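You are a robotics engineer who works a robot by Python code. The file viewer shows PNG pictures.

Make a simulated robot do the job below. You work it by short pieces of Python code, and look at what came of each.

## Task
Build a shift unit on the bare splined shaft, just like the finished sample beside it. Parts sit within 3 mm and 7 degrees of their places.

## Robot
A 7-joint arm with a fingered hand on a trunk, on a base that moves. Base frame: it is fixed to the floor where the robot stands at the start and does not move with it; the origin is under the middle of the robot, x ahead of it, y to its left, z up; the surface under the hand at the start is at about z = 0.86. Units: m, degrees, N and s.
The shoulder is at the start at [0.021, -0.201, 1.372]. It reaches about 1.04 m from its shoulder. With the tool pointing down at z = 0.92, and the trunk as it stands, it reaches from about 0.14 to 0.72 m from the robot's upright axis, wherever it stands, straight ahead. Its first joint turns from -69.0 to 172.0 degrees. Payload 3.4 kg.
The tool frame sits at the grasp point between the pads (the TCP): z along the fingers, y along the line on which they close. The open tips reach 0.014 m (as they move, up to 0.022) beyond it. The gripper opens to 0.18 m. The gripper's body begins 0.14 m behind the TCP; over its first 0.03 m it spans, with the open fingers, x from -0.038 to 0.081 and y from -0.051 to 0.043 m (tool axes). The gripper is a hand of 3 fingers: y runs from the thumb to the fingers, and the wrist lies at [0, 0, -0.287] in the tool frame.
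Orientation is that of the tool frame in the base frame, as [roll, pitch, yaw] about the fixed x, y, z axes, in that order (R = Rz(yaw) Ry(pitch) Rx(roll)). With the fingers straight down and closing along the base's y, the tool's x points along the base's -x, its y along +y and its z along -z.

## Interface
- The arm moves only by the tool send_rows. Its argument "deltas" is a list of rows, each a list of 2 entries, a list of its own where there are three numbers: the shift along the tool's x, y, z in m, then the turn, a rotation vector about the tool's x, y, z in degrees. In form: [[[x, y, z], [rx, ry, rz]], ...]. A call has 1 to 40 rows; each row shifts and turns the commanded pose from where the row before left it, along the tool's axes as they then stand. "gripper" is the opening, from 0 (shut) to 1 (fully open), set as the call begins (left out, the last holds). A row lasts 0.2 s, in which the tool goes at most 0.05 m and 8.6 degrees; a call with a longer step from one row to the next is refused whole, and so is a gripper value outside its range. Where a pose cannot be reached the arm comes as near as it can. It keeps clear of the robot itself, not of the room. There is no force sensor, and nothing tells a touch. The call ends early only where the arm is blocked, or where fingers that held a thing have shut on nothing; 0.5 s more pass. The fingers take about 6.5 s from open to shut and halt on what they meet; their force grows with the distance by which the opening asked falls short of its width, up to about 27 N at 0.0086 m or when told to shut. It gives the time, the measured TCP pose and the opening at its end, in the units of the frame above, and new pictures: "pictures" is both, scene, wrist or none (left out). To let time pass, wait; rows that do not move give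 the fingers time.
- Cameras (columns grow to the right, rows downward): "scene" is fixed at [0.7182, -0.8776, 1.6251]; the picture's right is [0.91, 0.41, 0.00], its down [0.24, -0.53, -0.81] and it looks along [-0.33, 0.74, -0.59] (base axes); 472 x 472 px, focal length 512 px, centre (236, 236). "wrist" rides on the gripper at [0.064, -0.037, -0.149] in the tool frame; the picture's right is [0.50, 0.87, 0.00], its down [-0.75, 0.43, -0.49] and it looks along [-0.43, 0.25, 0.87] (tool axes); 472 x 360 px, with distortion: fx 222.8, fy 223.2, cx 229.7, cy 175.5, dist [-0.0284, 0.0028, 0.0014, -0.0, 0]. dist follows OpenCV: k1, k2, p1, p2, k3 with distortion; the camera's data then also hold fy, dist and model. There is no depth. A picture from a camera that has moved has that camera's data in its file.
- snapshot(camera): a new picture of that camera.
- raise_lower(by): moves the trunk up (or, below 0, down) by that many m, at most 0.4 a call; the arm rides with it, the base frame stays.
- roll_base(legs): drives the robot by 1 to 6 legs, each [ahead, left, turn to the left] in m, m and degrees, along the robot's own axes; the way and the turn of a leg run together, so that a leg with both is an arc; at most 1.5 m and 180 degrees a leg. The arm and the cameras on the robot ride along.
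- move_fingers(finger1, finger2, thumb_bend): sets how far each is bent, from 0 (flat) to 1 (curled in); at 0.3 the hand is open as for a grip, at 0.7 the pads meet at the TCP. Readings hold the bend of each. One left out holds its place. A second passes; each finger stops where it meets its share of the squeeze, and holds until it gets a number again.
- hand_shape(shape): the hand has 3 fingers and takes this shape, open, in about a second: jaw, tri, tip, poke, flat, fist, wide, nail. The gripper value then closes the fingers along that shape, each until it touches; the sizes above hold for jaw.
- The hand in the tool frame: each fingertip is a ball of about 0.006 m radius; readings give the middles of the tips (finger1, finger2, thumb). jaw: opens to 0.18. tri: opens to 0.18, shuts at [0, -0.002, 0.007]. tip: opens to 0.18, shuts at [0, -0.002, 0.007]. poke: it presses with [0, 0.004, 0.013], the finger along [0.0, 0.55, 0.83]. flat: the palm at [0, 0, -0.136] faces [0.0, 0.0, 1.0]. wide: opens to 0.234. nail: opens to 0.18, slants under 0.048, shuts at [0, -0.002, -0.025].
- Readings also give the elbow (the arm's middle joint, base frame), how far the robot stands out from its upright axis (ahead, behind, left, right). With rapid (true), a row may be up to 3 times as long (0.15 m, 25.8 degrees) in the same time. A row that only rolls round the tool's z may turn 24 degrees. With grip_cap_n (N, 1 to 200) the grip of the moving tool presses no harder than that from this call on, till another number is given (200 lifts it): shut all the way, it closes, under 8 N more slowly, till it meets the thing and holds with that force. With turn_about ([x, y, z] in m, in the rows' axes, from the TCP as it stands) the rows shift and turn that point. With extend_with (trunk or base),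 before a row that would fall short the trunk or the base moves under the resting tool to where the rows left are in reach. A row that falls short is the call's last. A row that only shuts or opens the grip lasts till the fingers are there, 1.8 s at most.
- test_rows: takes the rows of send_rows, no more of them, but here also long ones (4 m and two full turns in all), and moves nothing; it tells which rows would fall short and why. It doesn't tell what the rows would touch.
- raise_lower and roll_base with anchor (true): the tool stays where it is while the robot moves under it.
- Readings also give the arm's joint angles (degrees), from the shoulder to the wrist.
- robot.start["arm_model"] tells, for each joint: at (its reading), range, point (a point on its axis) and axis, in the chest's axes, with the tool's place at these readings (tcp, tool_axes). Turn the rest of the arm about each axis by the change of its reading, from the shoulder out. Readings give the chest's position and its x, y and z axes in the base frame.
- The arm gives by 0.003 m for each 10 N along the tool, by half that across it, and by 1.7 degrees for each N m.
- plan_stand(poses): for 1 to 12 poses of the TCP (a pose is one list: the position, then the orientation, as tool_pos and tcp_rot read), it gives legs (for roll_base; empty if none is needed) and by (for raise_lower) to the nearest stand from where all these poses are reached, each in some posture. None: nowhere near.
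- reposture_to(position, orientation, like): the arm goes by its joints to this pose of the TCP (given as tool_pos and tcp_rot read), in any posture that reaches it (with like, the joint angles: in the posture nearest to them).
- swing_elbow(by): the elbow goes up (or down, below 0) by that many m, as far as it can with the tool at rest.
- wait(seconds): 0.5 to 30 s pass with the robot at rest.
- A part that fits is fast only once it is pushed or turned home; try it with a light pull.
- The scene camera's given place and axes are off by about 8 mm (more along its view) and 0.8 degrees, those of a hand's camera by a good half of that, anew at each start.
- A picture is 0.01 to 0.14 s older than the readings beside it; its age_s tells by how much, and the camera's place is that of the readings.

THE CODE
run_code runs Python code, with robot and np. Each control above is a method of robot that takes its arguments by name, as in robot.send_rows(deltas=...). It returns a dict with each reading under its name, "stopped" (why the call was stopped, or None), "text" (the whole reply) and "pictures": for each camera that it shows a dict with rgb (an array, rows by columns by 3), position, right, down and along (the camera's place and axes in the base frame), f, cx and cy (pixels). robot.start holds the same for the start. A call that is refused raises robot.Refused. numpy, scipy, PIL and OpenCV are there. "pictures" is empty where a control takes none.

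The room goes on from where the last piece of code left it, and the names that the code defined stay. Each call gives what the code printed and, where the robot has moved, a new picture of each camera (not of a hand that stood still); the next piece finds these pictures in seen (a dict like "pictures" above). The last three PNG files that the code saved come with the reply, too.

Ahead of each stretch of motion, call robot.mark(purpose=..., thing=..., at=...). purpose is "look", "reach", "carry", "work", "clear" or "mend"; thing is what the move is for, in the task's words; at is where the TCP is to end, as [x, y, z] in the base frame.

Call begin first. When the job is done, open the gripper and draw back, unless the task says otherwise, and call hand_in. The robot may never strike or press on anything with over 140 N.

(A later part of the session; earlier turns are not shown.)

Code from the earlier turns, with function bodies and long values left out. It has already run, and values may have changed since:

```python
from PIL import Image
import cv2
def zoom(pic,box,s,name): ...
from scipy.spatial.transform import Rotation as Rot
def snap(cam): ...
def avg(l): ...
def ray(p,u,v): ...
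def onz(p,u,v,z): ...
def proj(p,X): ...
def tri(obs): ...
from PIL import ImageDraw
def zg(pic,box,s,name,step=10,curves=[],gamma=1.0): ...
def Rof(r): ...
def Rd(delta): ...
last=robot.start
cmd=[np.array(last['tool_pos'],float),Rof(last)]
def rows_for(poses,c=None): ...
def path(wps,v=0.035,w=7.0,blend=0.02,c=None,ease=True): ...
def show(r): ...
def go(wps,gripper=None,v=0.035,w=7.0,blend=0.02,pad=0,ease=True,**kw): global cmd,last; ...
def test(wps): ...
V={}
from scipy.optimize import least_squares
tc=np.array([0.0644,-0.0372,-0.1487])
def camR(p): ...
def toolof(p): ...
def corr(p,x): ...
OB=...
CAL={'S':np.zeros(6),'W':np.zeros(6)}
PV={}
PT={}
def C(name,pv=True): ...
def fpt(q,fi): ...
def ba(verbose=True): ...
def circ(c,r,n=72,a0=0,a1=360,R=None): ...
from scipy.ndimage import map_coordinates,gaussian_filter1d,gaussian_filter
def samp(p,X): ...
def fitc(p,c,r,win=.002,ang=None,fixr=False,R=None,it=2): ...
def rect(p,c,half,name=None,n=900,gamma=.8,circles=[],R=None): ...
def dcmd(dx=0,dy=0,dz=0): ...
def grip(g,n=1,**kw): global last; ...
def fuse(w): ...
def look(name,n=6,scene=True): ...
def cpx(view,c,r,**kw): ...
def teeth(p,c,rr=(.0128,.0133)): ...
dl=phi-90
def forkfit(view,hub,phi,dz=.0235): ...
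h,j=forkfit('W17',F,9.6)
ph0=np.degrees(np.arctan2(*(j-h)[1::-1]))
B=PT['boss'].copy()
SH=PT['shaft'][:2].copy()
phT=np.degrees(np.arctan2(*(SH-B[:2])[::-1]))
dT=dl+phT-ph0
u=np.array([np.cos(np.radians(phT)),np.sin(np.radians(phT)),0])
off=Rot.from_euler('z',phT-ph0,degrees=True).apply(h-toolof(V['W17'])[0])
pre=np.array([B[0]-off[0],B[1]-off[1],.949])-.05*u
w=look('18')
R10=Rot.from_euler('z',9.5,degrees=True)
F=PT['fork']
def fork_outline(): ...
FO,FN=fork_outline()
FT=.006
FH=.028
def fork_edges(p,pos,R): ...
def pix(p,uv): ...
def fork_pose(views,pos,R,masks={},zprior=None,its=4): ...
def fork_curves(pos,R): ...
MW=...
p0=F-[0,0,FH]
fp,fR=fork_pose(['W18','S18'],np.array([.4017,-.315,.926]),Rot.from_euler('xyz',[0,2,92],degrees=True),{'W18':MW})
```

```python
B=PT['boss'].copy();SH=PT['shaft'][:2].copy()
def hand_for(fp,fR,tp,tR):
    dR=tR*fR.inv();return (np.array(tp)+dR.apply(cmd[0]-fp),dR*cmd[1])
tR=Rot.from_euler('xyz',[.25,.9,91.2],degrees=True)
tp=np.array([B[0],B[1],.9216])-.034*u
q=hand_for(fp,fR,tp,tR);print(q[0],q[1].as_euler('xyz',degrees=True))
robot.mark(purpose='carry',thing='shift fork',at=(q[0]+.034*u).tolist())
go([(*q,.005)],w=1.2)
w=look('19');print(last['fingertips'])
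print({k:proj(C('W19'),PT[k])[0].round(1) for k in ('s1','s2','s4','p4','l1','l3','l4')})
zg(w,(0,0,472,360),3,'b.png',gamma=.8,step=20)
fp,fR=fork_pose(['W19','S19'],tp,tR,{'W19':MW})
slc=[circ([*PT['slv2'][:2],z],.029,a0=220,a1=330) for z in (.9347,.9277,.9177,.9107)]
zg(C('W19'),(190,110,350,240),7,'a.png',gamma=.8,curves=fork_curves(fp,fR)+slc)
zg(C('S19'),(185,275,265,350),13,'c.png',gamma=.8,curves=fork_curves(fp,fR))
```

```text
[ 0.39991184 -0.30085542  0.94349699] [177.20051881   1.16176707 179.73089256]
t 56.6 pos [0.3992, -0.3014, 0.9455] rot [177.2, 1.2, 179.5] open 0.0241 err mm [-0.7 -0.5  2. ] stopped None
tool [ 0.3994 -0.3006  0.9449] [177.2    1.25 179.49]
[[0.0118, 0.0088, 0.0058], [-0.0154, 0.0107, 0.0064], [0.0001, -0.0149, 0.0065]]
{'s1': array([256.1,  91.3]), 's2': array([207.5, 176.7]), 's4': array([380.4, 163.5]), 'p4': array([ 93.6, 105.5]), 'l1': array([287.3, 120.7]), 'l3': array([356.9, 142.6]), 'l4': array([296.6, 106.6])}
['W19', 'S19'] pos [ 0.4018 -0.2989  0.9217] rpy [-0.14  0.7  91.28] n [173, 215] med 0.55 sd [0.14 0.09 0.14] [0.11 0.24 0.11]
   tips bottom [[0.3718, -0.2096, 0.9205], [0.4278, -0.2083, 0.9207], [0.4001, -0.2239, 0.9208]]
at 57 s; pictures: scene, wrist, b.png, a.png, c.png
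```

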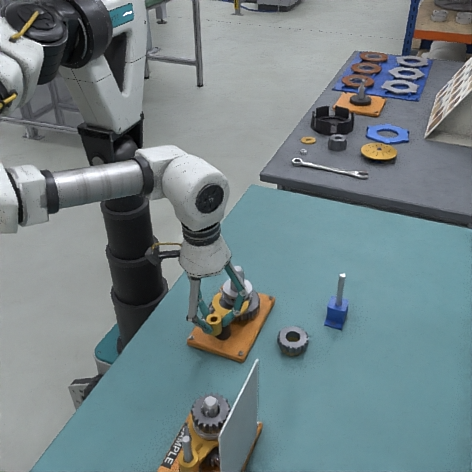

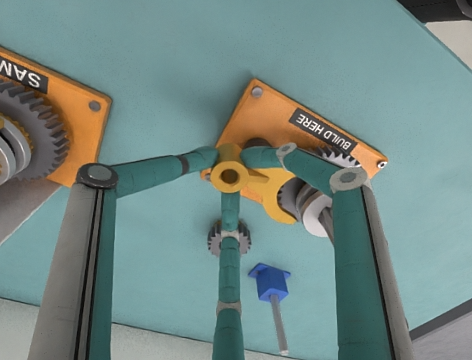

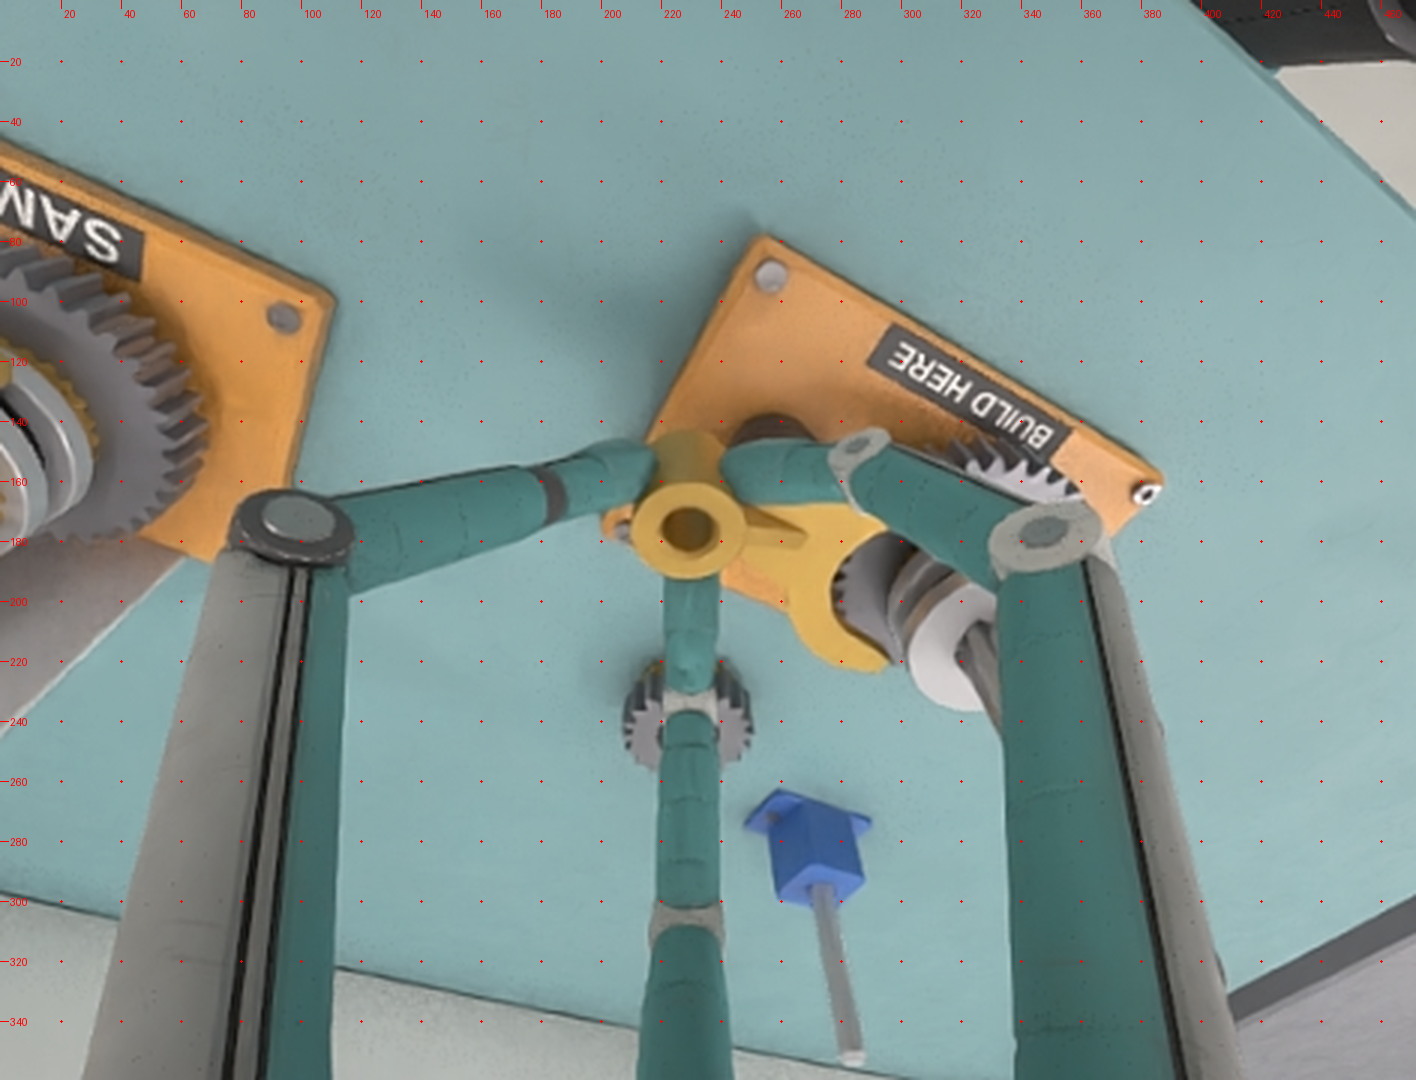

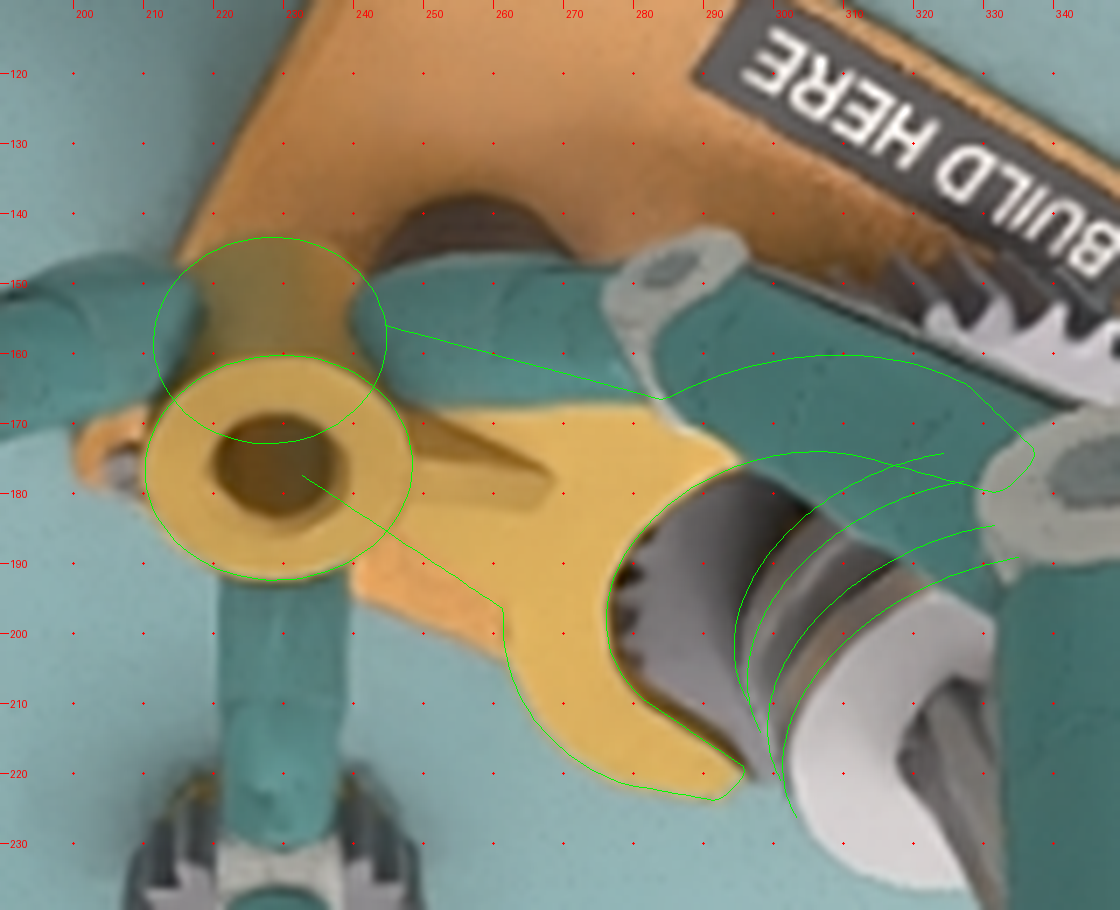

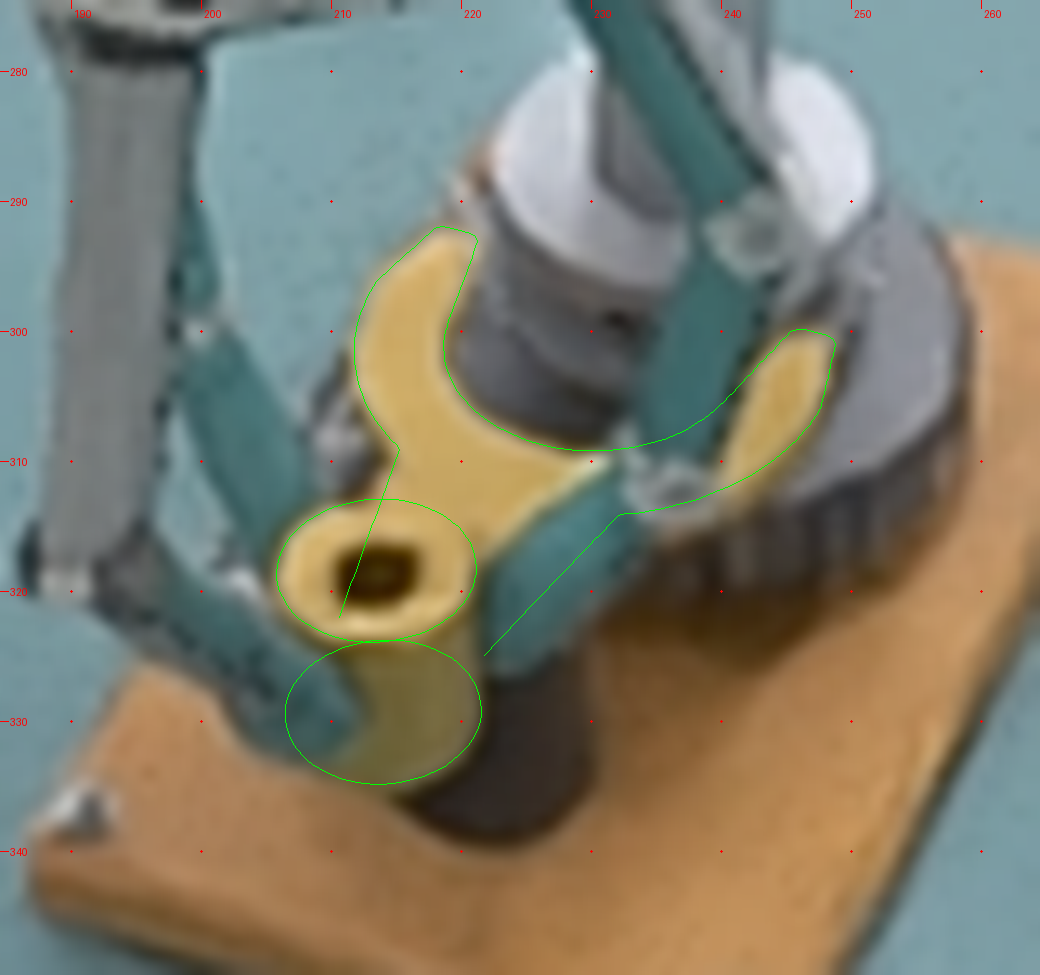

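```python
def pnp(view,obs):
    def f(x):
        p=corr(V[view],CAL['W']+x)
        return np.r_[np.concatenate([(proj(p,PT[k])[0]-uv)/.3 for k,uv in obs.items()]),x[:3]/.0005,x[3:]/.0015]
    s=least_squares(f,np.zeros(6),x_scale=.001,loss='soft_l1');PV[view]=s.x;print('pnp',(s.x[:3]*1e3).round(2),np.degrees(s.x[3:]).round(2),(s.fun[:-6]*.3).round(1))
pnp('W19',{'s1':(256.4,91.3),'s4':(381.5,164.3),'p4':(94,105.7),'l1':(288.2,120.7),'l4':(297,107),'l3':(357.3,143.3)})
fp,fR=fork_pose(['W19','S19'],fp,fR,{'W19':MW})
tR=Rot.from_euler('xyz',[.1,1.0,91.3],degrees=True)
tp=np.array([B[0],B[1],.9212])
q1=hand_for(fp,fR,tp-.029*u,tR);q2=hand_for(fp,fR,tp,tR);print(q1[0]-cmd[0],q2[0]-cmd[0])
robot.mark(purpose='carry',thing='shift fork',at=q2[0].tolist())
go([(*q1,.003),(*q2,.004)],blend=.002)
w=look('20');print(last['fingertips'])
print({k:proj(C('W20'),PT[k])[0].round(1) for k in ('s1','s2','s4','p4','l1','l3','l4')})
zg(w,(0,0,472,360),3,'b.png',gamma=.8,step=20)
MS=[[(221,270),(254,270),(254,292),(247,298),(237,300),(226,298),(221,292)]]
MW2=MW+[[(270,196),(280,180),(300,172),(335,180),(335,240),(280,230),(272,212)]]
fp,fR=fork_pose(['W20','S20'],tp,tR,{'W20':MW2,'S20':MS})
zg(C('W20'),(190,110,350,240),7,'a.png',gamma=.8,curves=fork_curves(fp,fR)+slc[:1])
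zg(C('S20'),(190,265,270,340),13,'c.png',gamma=.8,curves=fork_curves(fp,fR))
```

```text
pnp [-0.14 -0.2   0.28] [ 0.04 -0.06 -0.05] [ 0.2  0.3 -0.5 -0.3 -0.1 -0.  -0.4  0.3  0.1 -0.1  0.2 -0.3]
['W19', 'S19'] pos [ 0.4016 -0.2993  0.9216] rpy [ 0.11  0.8  91.16] n [173, 220] med 0.59 sd [0.13 0.09 0.14] [0.11 0.22 0.11]
   tips bottom [[0.3718, -0.2099, 0.9204], [0.4278, -0.2088, 0.9203], [0.4001, -0.2243, 0.9206]]
[-0.00019333  0.0054195  -0.00041682] [-0.00097163  0.03440905 -0.00041682]
t 59.6 pos [0.3981, -0.2813, 0.9454] rot [178.7, 1.2, 179.0] open 0.0294 err mm [ -0.8 -14.9   2.3] stopped None
tool [ 0.3983 -0.2755  0.9445] [178.69   1.18 179.02]
[[0.01, -0.0007, 0.0042], [-0.0141, 0.0017, 0.0049], [-0.0002, -0.0272, 0.008]]
{'s1': array([232.5,  78.9]), 's2': array([188.1, 169.2]), 's4': array([367.8, 155.9]), 'p4': array([69.3, 94.9]), 'l1': array([266.8, 110. ]), 'l3': array([341.6, 133.4]), 'l4': array([275.7,  95. ])}
['W20', 'S20'] pos [ 0.3987 -0.2621  0.9182] rpy [ 3.62 -3.11 87.87] n [45, 59] med 1.39 sd [0.42 0.42 0.37] [0.77 0.93 0.37]
   tips bottom [[0.3741, -0.1713, 0.9249], [0.43, -0.1732, 0.9213], [0.4015, -0.1872, 0.9223]]
at 60 s; pictures: scene, wrist, b.png, a.png, c.png
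```

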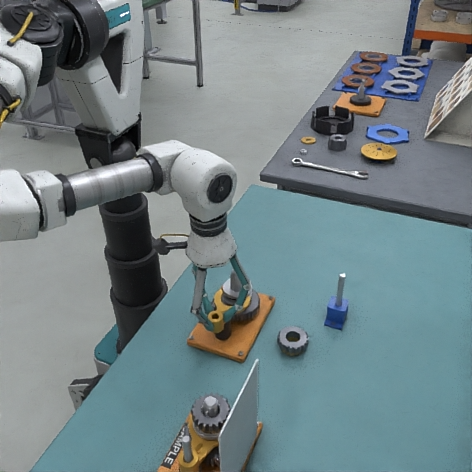

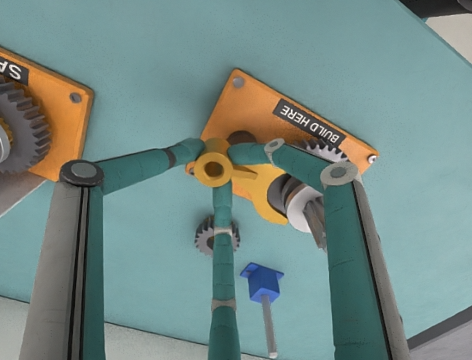

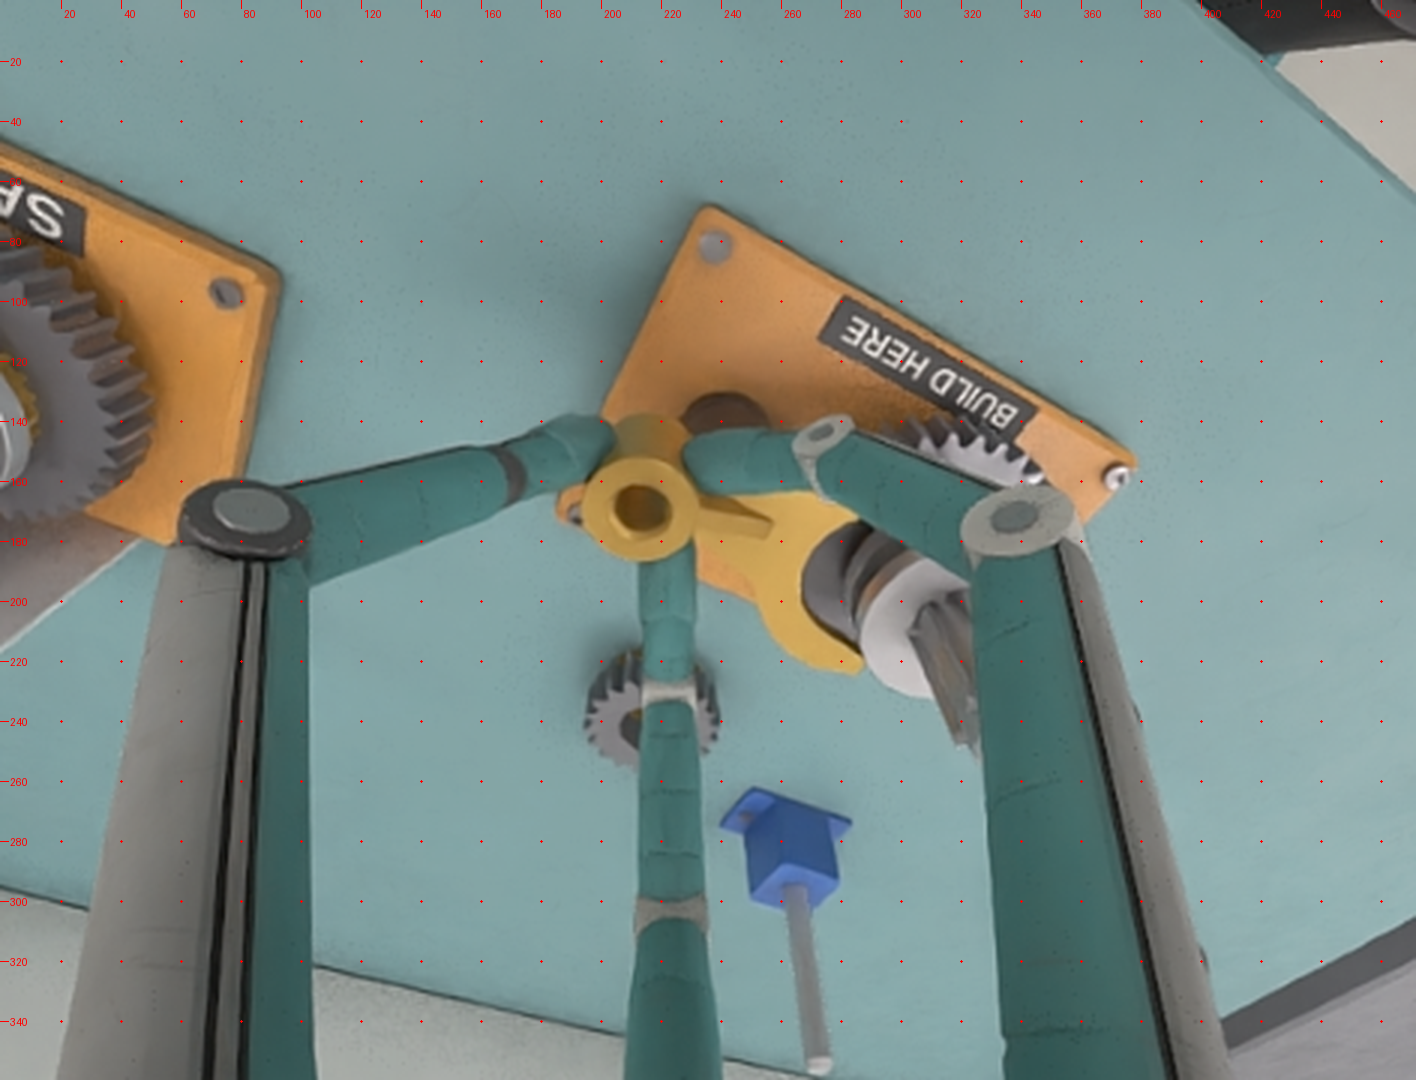

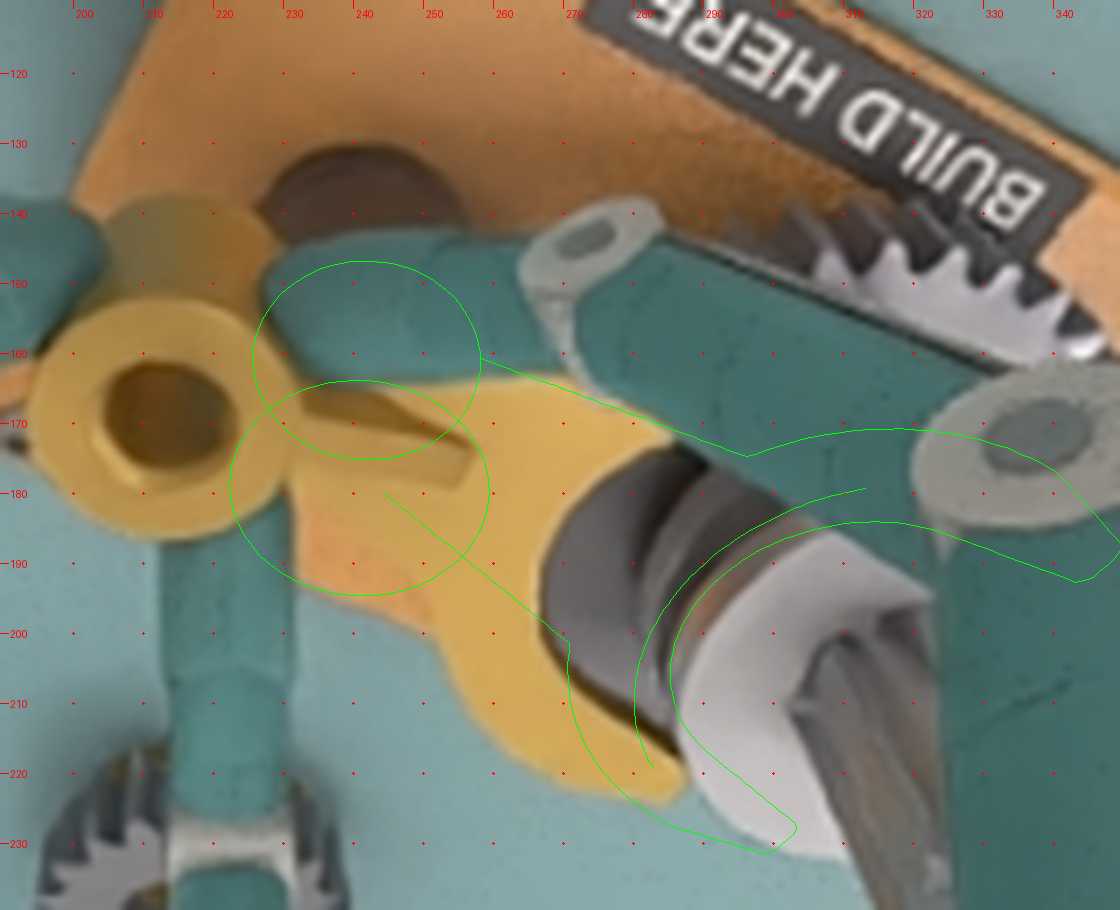

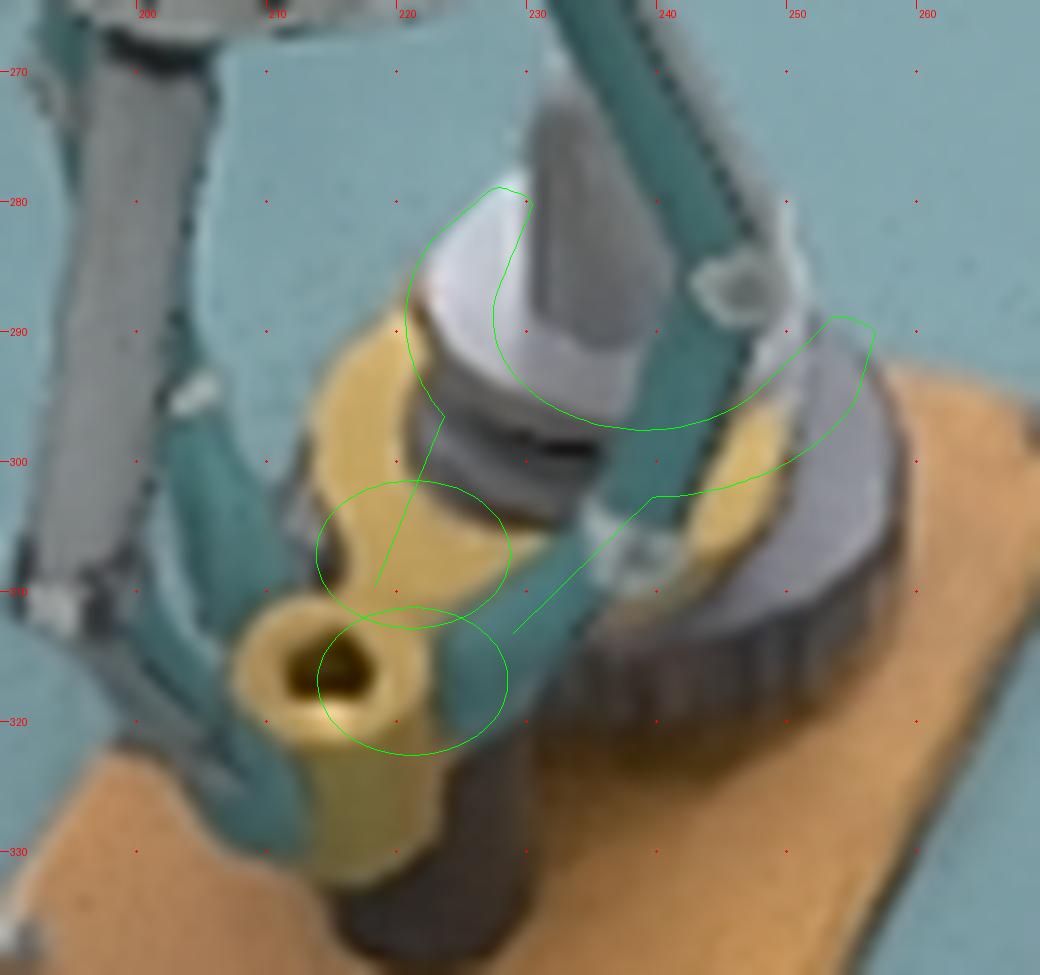

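```python
def unfuse(w):
    p,R=w['raw'];p=(p+np.array(w['r']['tool_pos']))/2;w['position']=p+toolof(w)[1].apply(tc)
unfuse(V['W20'])
pnp('W20',{'s1':(237.8,81.5),'s4':(371.5,158.7),'p4':(74.8,97.3),'l1':(272,112.7),'l4':(280.5,97.8),'l3':(345.6,136.4)})
X,e=tri([(C('W20'),213,170.2),(C('S20'),215,316.3)]);print(X,e)
MW3=[[(226,142),(262,135),(290,133),(400,160),(400,300),(320,300),(320,197),(268,167),(228,167)],[(150,130),(206,138),(206,152),(194,162),(150,180)],[(287,200),(330,200),(330,240),(287,230)]]
for pt in (-2,-5,-8):
    R=Rot.from_euler('xyz',[0,pt,90.5],degrees=True)
    fp,fR=fork_pose(['W20','S20'],X-R.apply([0,0,FH]),R,{'W20':MW3,'S20':MS},its=6)
zg(C('W20'),(180,110,340,240),7,'a.png',gamma=.8,curves=fork_curves(fp,fR)+slc)
zg(C('S20'),(190,265,270,340),13,'c.png',gamma=.8,curves=fork_curves(fp,fR))
```

```text
pnp [-0.59 -0.37  1.05] [ 0.03 -0.03 -0.13] [-0.   0.4 -0.  -0.3  0.1 -0.  -0.5 -0.   0.   0.1  0.1 -0.3]
[ 0.40147268 -0.29148536  0.94840227] [array([-0.1, -0.3]), array([ 0.1, -0.1])]
['W20', 'S20'] pos [ 0.4016 -0.2906  0.9209] rpy [-0.82 -1.59 91.38] n [163, 197] med 0.39 sd [0.13 0.08 0.14] [0.11 0.23 0.11]
   tips bottom [[0.3714, -0.2013, 0.9229], [0.4274, -0.2, 0.9238], [0.3998, -0.2156, 0.9229]]
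['W20', 'S20'] pos [ 0.4016 -0.2906  0.9209] rpy [-0.85 -1.58 91.38] n [163, 197] med 0.39 sd [0.13 0.08 0.14] [0.11 0.23 0.11]
   tips bottom [[0.3714, -0.2013, 0.9229], [0.4274, -0.2, 0.9238], [0.3998, -0.2156, 0.9229]]
['W20', 'S20'] pos [ 0.4016 -0.2906  0.9209] rpy [-0.85 -1.58 91.38] n [163, 197] med 0.39 sd [0.13 0.08 0.14] [0.11 0.23 0.11]
   tips bottom [[0.3714, -0.2013, 0.9229], [0.4274, -0.2, 0.9238], [0.3998, -0.2156, 0.9229]]
at 60 s; pictures: a.png, c.png
```

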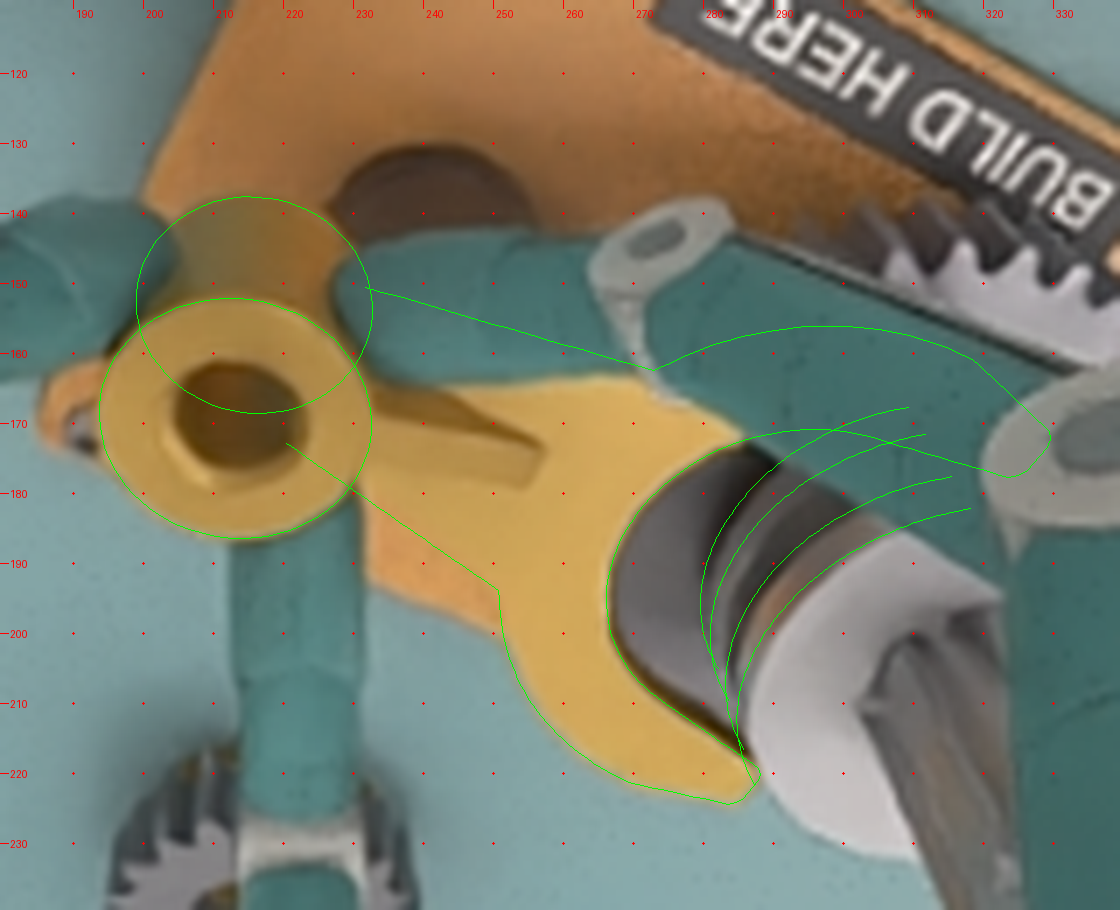

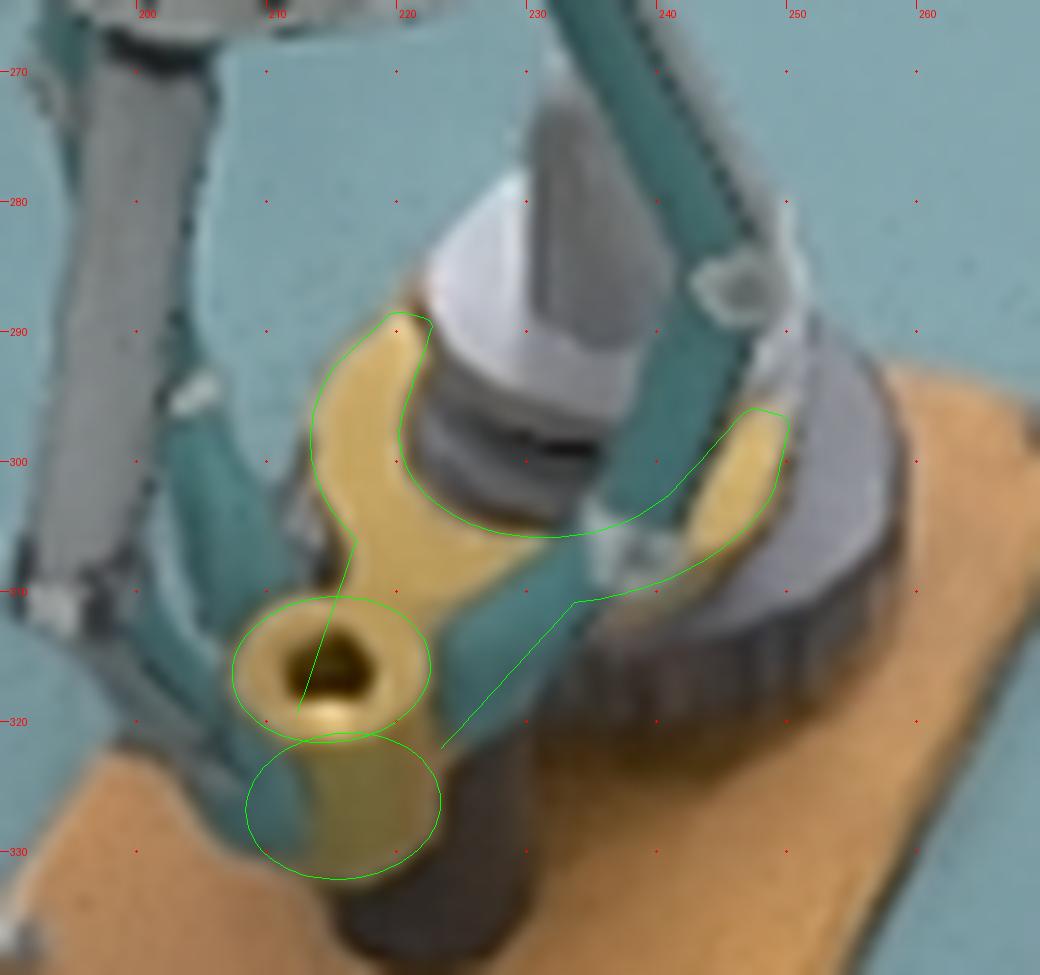

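```python
robot.mark(purpose='mend',thing='shift fork',at=(cmd[0]-.032*u+[0,0,.0017]).tolist())
go([(cmd[0]-.032*u+[0,0,.0017],cmd[1],.008)])
w=look('21');print(last['fingertips'])
def track(view,ref,keys,half=.007):
    """find landmarks by matching top-view patches against a reference view"""
    out={}
    for k in keys:
        uv=proj(C(view),PT[k])[0]
        if not(6<uv[0]<466 and 6<uv[1]<354): continue
        a=np.array(rect0(C(ref),PT[k],half));b=np.array(rect0(C(view),PT[k],half+.004))
        m=cv2.matchTemplate(b,a,cv2.TM_CCOEFF_NORMED);_,mx,_,l=cv2.minMaxLoc(m)
        d=(np.array(l)-(m.shape[0]-1)/2)*.0001
        if mx>.75: out[k]=tuple(proj(C(view),PT[k]+[d[0],d[1],0])[0])
    return out
def rect0(p,c,half):
    g=np.arange(-round(half*1e4),round(half*1e4)+1)*1e-4;X,Y=np.meshgrid(g,g)
    return samp(p,np.array(c)+np.stack([X.ravel(),Y.ravel(),0*X.ravel()],1)).reshape(len(g),len(g),3).astype(np.float32)
o=track('W21','W18',['s1','s4','p4','l1','l3','l4']);print(o.keys());pnp('W21',o)
p,R=toolof(w);X=p+R.apply(np.mean(last['fingertips'],axis=0));print(X)
fp,fR=fork_pose(['W21','S21'],np.array([.4016,-.2975,.9228]),Rot.from_euler('xyz',[0,0,91.3],degrees=True),{'W21':MW},its=6)
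zg(C('W21'),(180,110,340,240),7,'a.png',gamma=.8,curves=fork_curves(fp,fR)+slc)
zg(C('S21'),(190,265,270,340),13,'c.png',gamma=.8,curves=fork_curves(fp,fR))
ds=np.mean([PT['p1']-PT['s1'],PT['p4']-PT['s4'],PT['p3']-PT['s3']],axis=0)*[1,1,0]
Rs=Rot.from_euler('z',91.54,degrees=True)
zg(C('W18'),(0,95,75,195),11,'b.png',gamma=.7,curves=[circ(np.r_[SH,z]+ds,.029,a0=40,a1=190) for z in (.9347,.9277,.9177,.9107)]+fork_curves(B+ds,Rs)[:1]+fork_curves(B+ds-[0,0,.006],Rs)[:1])
```

```text
t 61.7 pos [0.3975, -0.2994, 0.9474] rot [177.4, 1.2, 179.8] open 0.026 err mm [-2.3 -1.   2.6] stopped None
tool [ 0.3983 -0.2985  0.9458] [177.39   1.18 179.8 ]
[[0.011, 0.0034, 0.0053], [-0.0136, 0.0088, 0.0062], [-0.0001, -0.0203, 0.0065]]
dict_keys(['s1', 's4', 'p4', 'l1', 'l3', 'l4'])
pnp [-0.56 -0.09 -0.04] [ 0.01 -0.04 -0.02] [ 0.1 -0.3  0.   0.1 -0.   0.1 -0.  -0.1  0.   0.1 -0.2  0. ]
[ 0.399296   -0.30089824  0.93973003]
['W21', 'S21'] pos [ 0.4014 -0.3021  0.922 ] rpy [ 1.29 -1.51 94.63] n [170, 204] med 0.62 sd [0.11 0.09 0.15] [0.11 0.21 0.09]
   tips bottom [[0.3662, -0.2147, 0.925], [0.422, -0.2101, 0.9238], [0.3953, -0.2274, 0.924]]
at 62 s; pictures: scene, wrist, a.png, c.png, b.png
```

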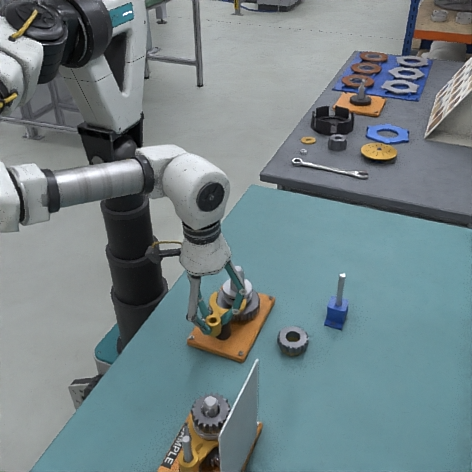

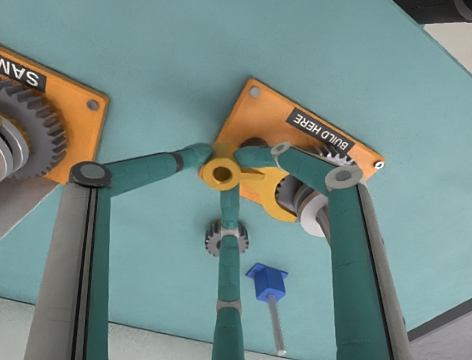

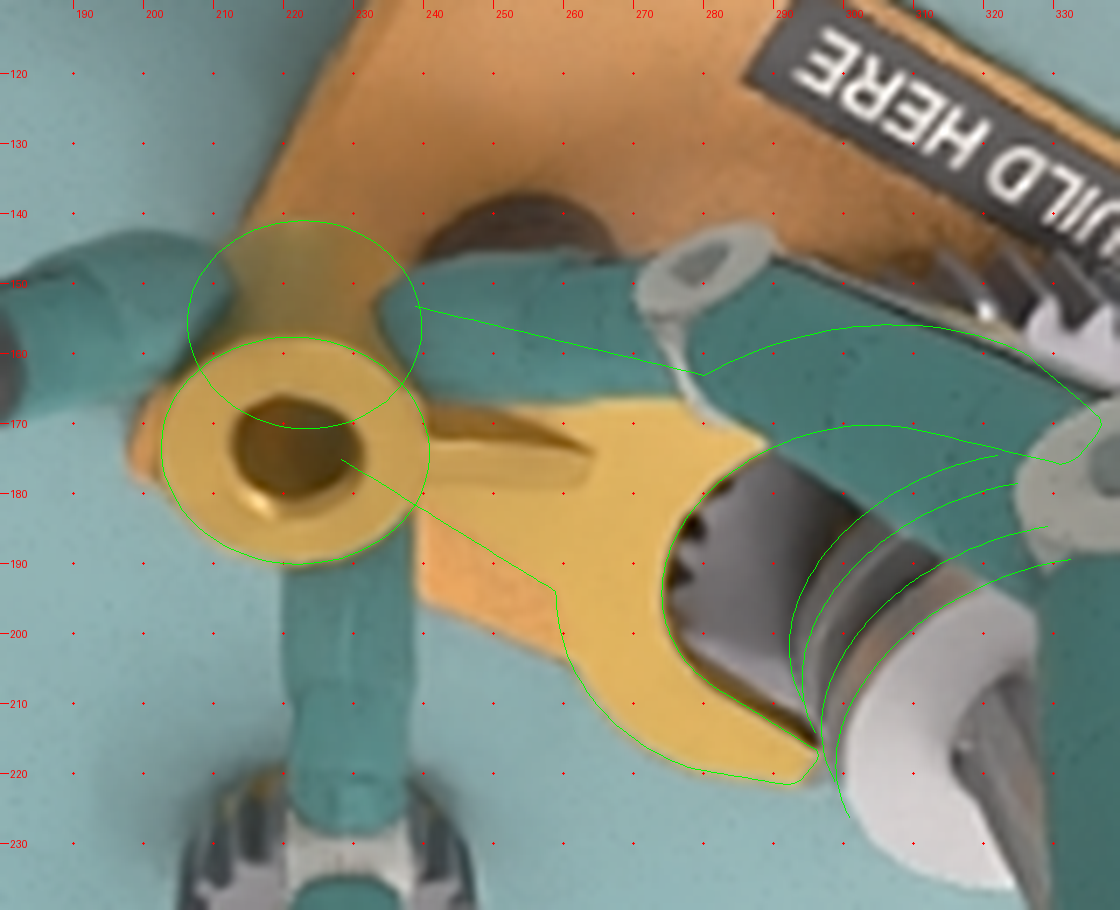

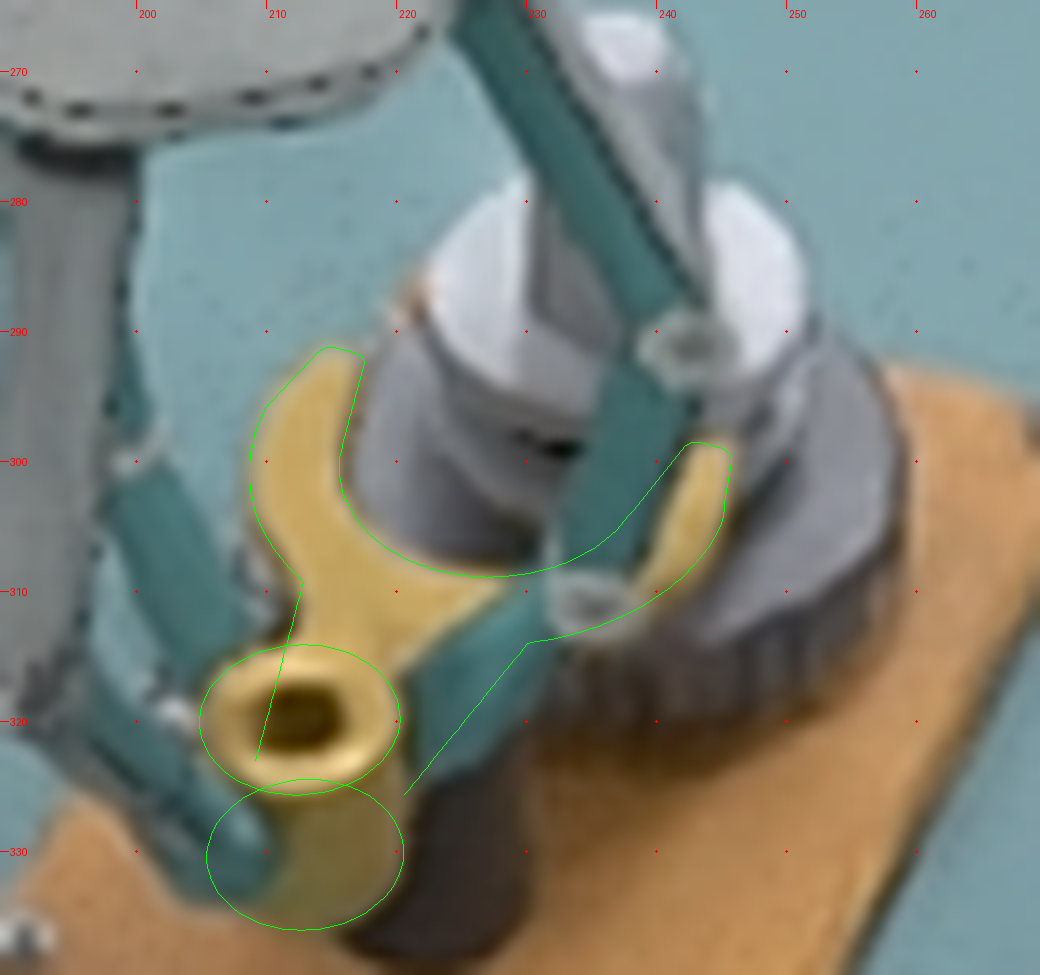

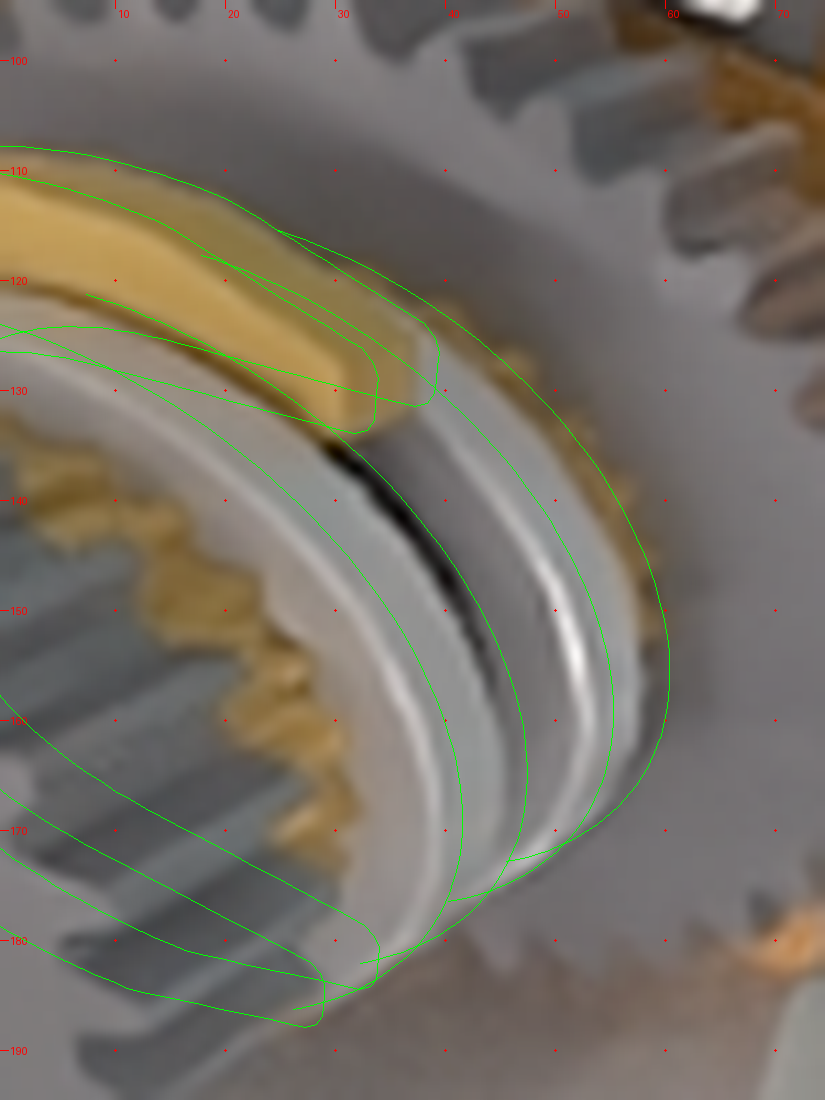

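```python
for v in ('W12','W13'):
    o=track(v,'W14' if v=='W13' else 'W11',['s1','s2','l1','l3','l4']);o['boss']=cpx(v,PT['boss'],.016);o['shaft']=cpx(v,PT['shaft'],.008,win=.0012)
    if v=='W13': o['sg']=cpx(v,PT['sg'],.014)
    pnp(v,o)
A=np.r_[60:140:4,180:260:4,305:375:4]
for v,zs,an in (('W10',(.8835,),A+20),('W12',(.982,.984),A),('W13',(.934,.936),np.r_[85:140:4,180:260:4,305:355:4]),('W14',(.934,.936),np.r_[85:355:4]),('W19',(.934,.936),np.r_[225:375:4]),('W21',(.934,.936),np.r_[225:375:4])):
    for z in zs:
        c,r,e=fitc(C(v),[*SH,z],.0287,ang=an,win=.0015);print(v,z,((c[:2]-SH)*1e3).round(2),round(r*1e3,2),round(e*1e3,2))
for v,zs in (('S12',(.982,.984)),('S15',(.934,.936)),('S17',(.934,.936))):
    for z in zs:
        c,r,e=fitc(C(v),[*SH,z],.0287,ang=np.r_[150:440:4] if v!='S12' else np.r_[-60:140:4],win=.003);print(v,z,((c[:2]-SH)*1e3).round(2),round(r*1e3,2),round(e*1e3,2))
print(fitc(C('S15'),B,.016,win=.003)[0]-B,fitc(C('S15'),PT['shaft'],.008,win=.003)[0]-PT['shaft'])
def unwrap(p,c,r,a0,a1,z0,z1):
    a=np.radians(np.linspace(a0,a1,300));z=np.linspace(z1,z0,int((z1-z0)*20000)+1);A,Z=np.meshgrid(a,z)
    I=samp(p,np.stack([c[0]+r*np.cos(A).ravel(),c[1]+r*np.sin(A).ravel(),Z.ravel()],1)).reshape(len(z),300,3)
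    im=Image.fromarray((255*(np.clip(I,0,255)/255)**.7).astype(np.uint8));d=ImageDraw.Draw(im)
    for zz in np.arange(np.ceil(z0*500)/500,z1,.002): y=(z1-zz)*20000;d.line([0,y,12,y],fill='red');d.line([145,y,155,y],fill='red');d.text((14,y-5),'%.3f'%zz,fill='red')
    return np.array(im)
Image.fromarray(np.hstack([unwrap(C('W19'),SH,.029,225,300,.9,.945),unwrap(C('W21'),SH,.029,225,300,.9,.945),unwrap(C('S15'),SH,.029,250,345,.9,.945),unwrap(C('W18'),SH+ds[:2],.029,80,175,.9,.945)])).save('a.png')
Image.fromarray(np.hstack([unwrap(C(v),PT['slv'],.029,200,290,.85,.895) for v in ('W8','W5','W6')])).save('b.png')
```

```text
W12 [ 0.4009 -0.2653  0.9206] 0.0158 0.00018
W12 [ 0.3986 -0.1902  0.9833] 0.0082 7e-05
pnp [ 0.3   0.13 -0.08] [-0.01 -0.01  0.02] [ 0.   0.2 -0.5 -0.   0.1 -0.1 -0.   0.1 -0.  -0.   0.2 -0.2  0.1  0.1]
W13 [ 0.3999 -0.265   0.9206] 0.0157 0.0001
W13 [ 0.3976 -0.1903  0.9833] 0.008 0.00014
W13 [ 0.529  -0.2252  0.8865] 0.0141 0.00011
pnp [-0.16  0.7  -0.43] [-0.    0.01  0.02] [-0.  -0.   0.  -0.  -0.   0.1  0.1 -0.2  0.1 -0.  -0.1  0.  -0.1  0.2
 -0.  -0. ]
W10 0.8835 [-0.13  0.18] 29.08 0.57
W12 0.982 [0.9  0.41] 29.05 0.11
W12 0.984 [ 0.07 -0.29] 28.66 0.09
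W13 0.934 [1.17 0.46] 29.2 0.09
W13 0.936 [ 0.34 -0.23] 28.8 0.07
W14 0.934 [1.19 0.55] 29.24 0.1
W14 0.936 [ 0.34 -0.17] 28.84 0.09
W19 0.934 [0.6  2.14] 29.66 0.17
W19 0.936 [-0.01 -0.38] 28.8 0.15
W21 0.934 [0.57 2.43] 29.59 0.13
W21 0.936 [-0.39  0.4 ] 29.2 0.13
S12 0.982 [-0.75  1.77] 28.66 0.36
S12 0.984 [ 0.2  -0.39] 28.59 0.32
S15 0.934 [-0.37  1.59] 28.87 0.18
S15 0.936 [ 0.56 -0.4 ] 28.79 0.17
S17 0.934 [-0.34  1.5 ] 28.88 0.25
S17 0.936 [ 0.57 -0.46] 28.83 0.23
[0.0005575 0.0001745 0.       ] [-0.00020766  0.00043408  0.        ]
at 62 s; pictures: a.png, b.png
```

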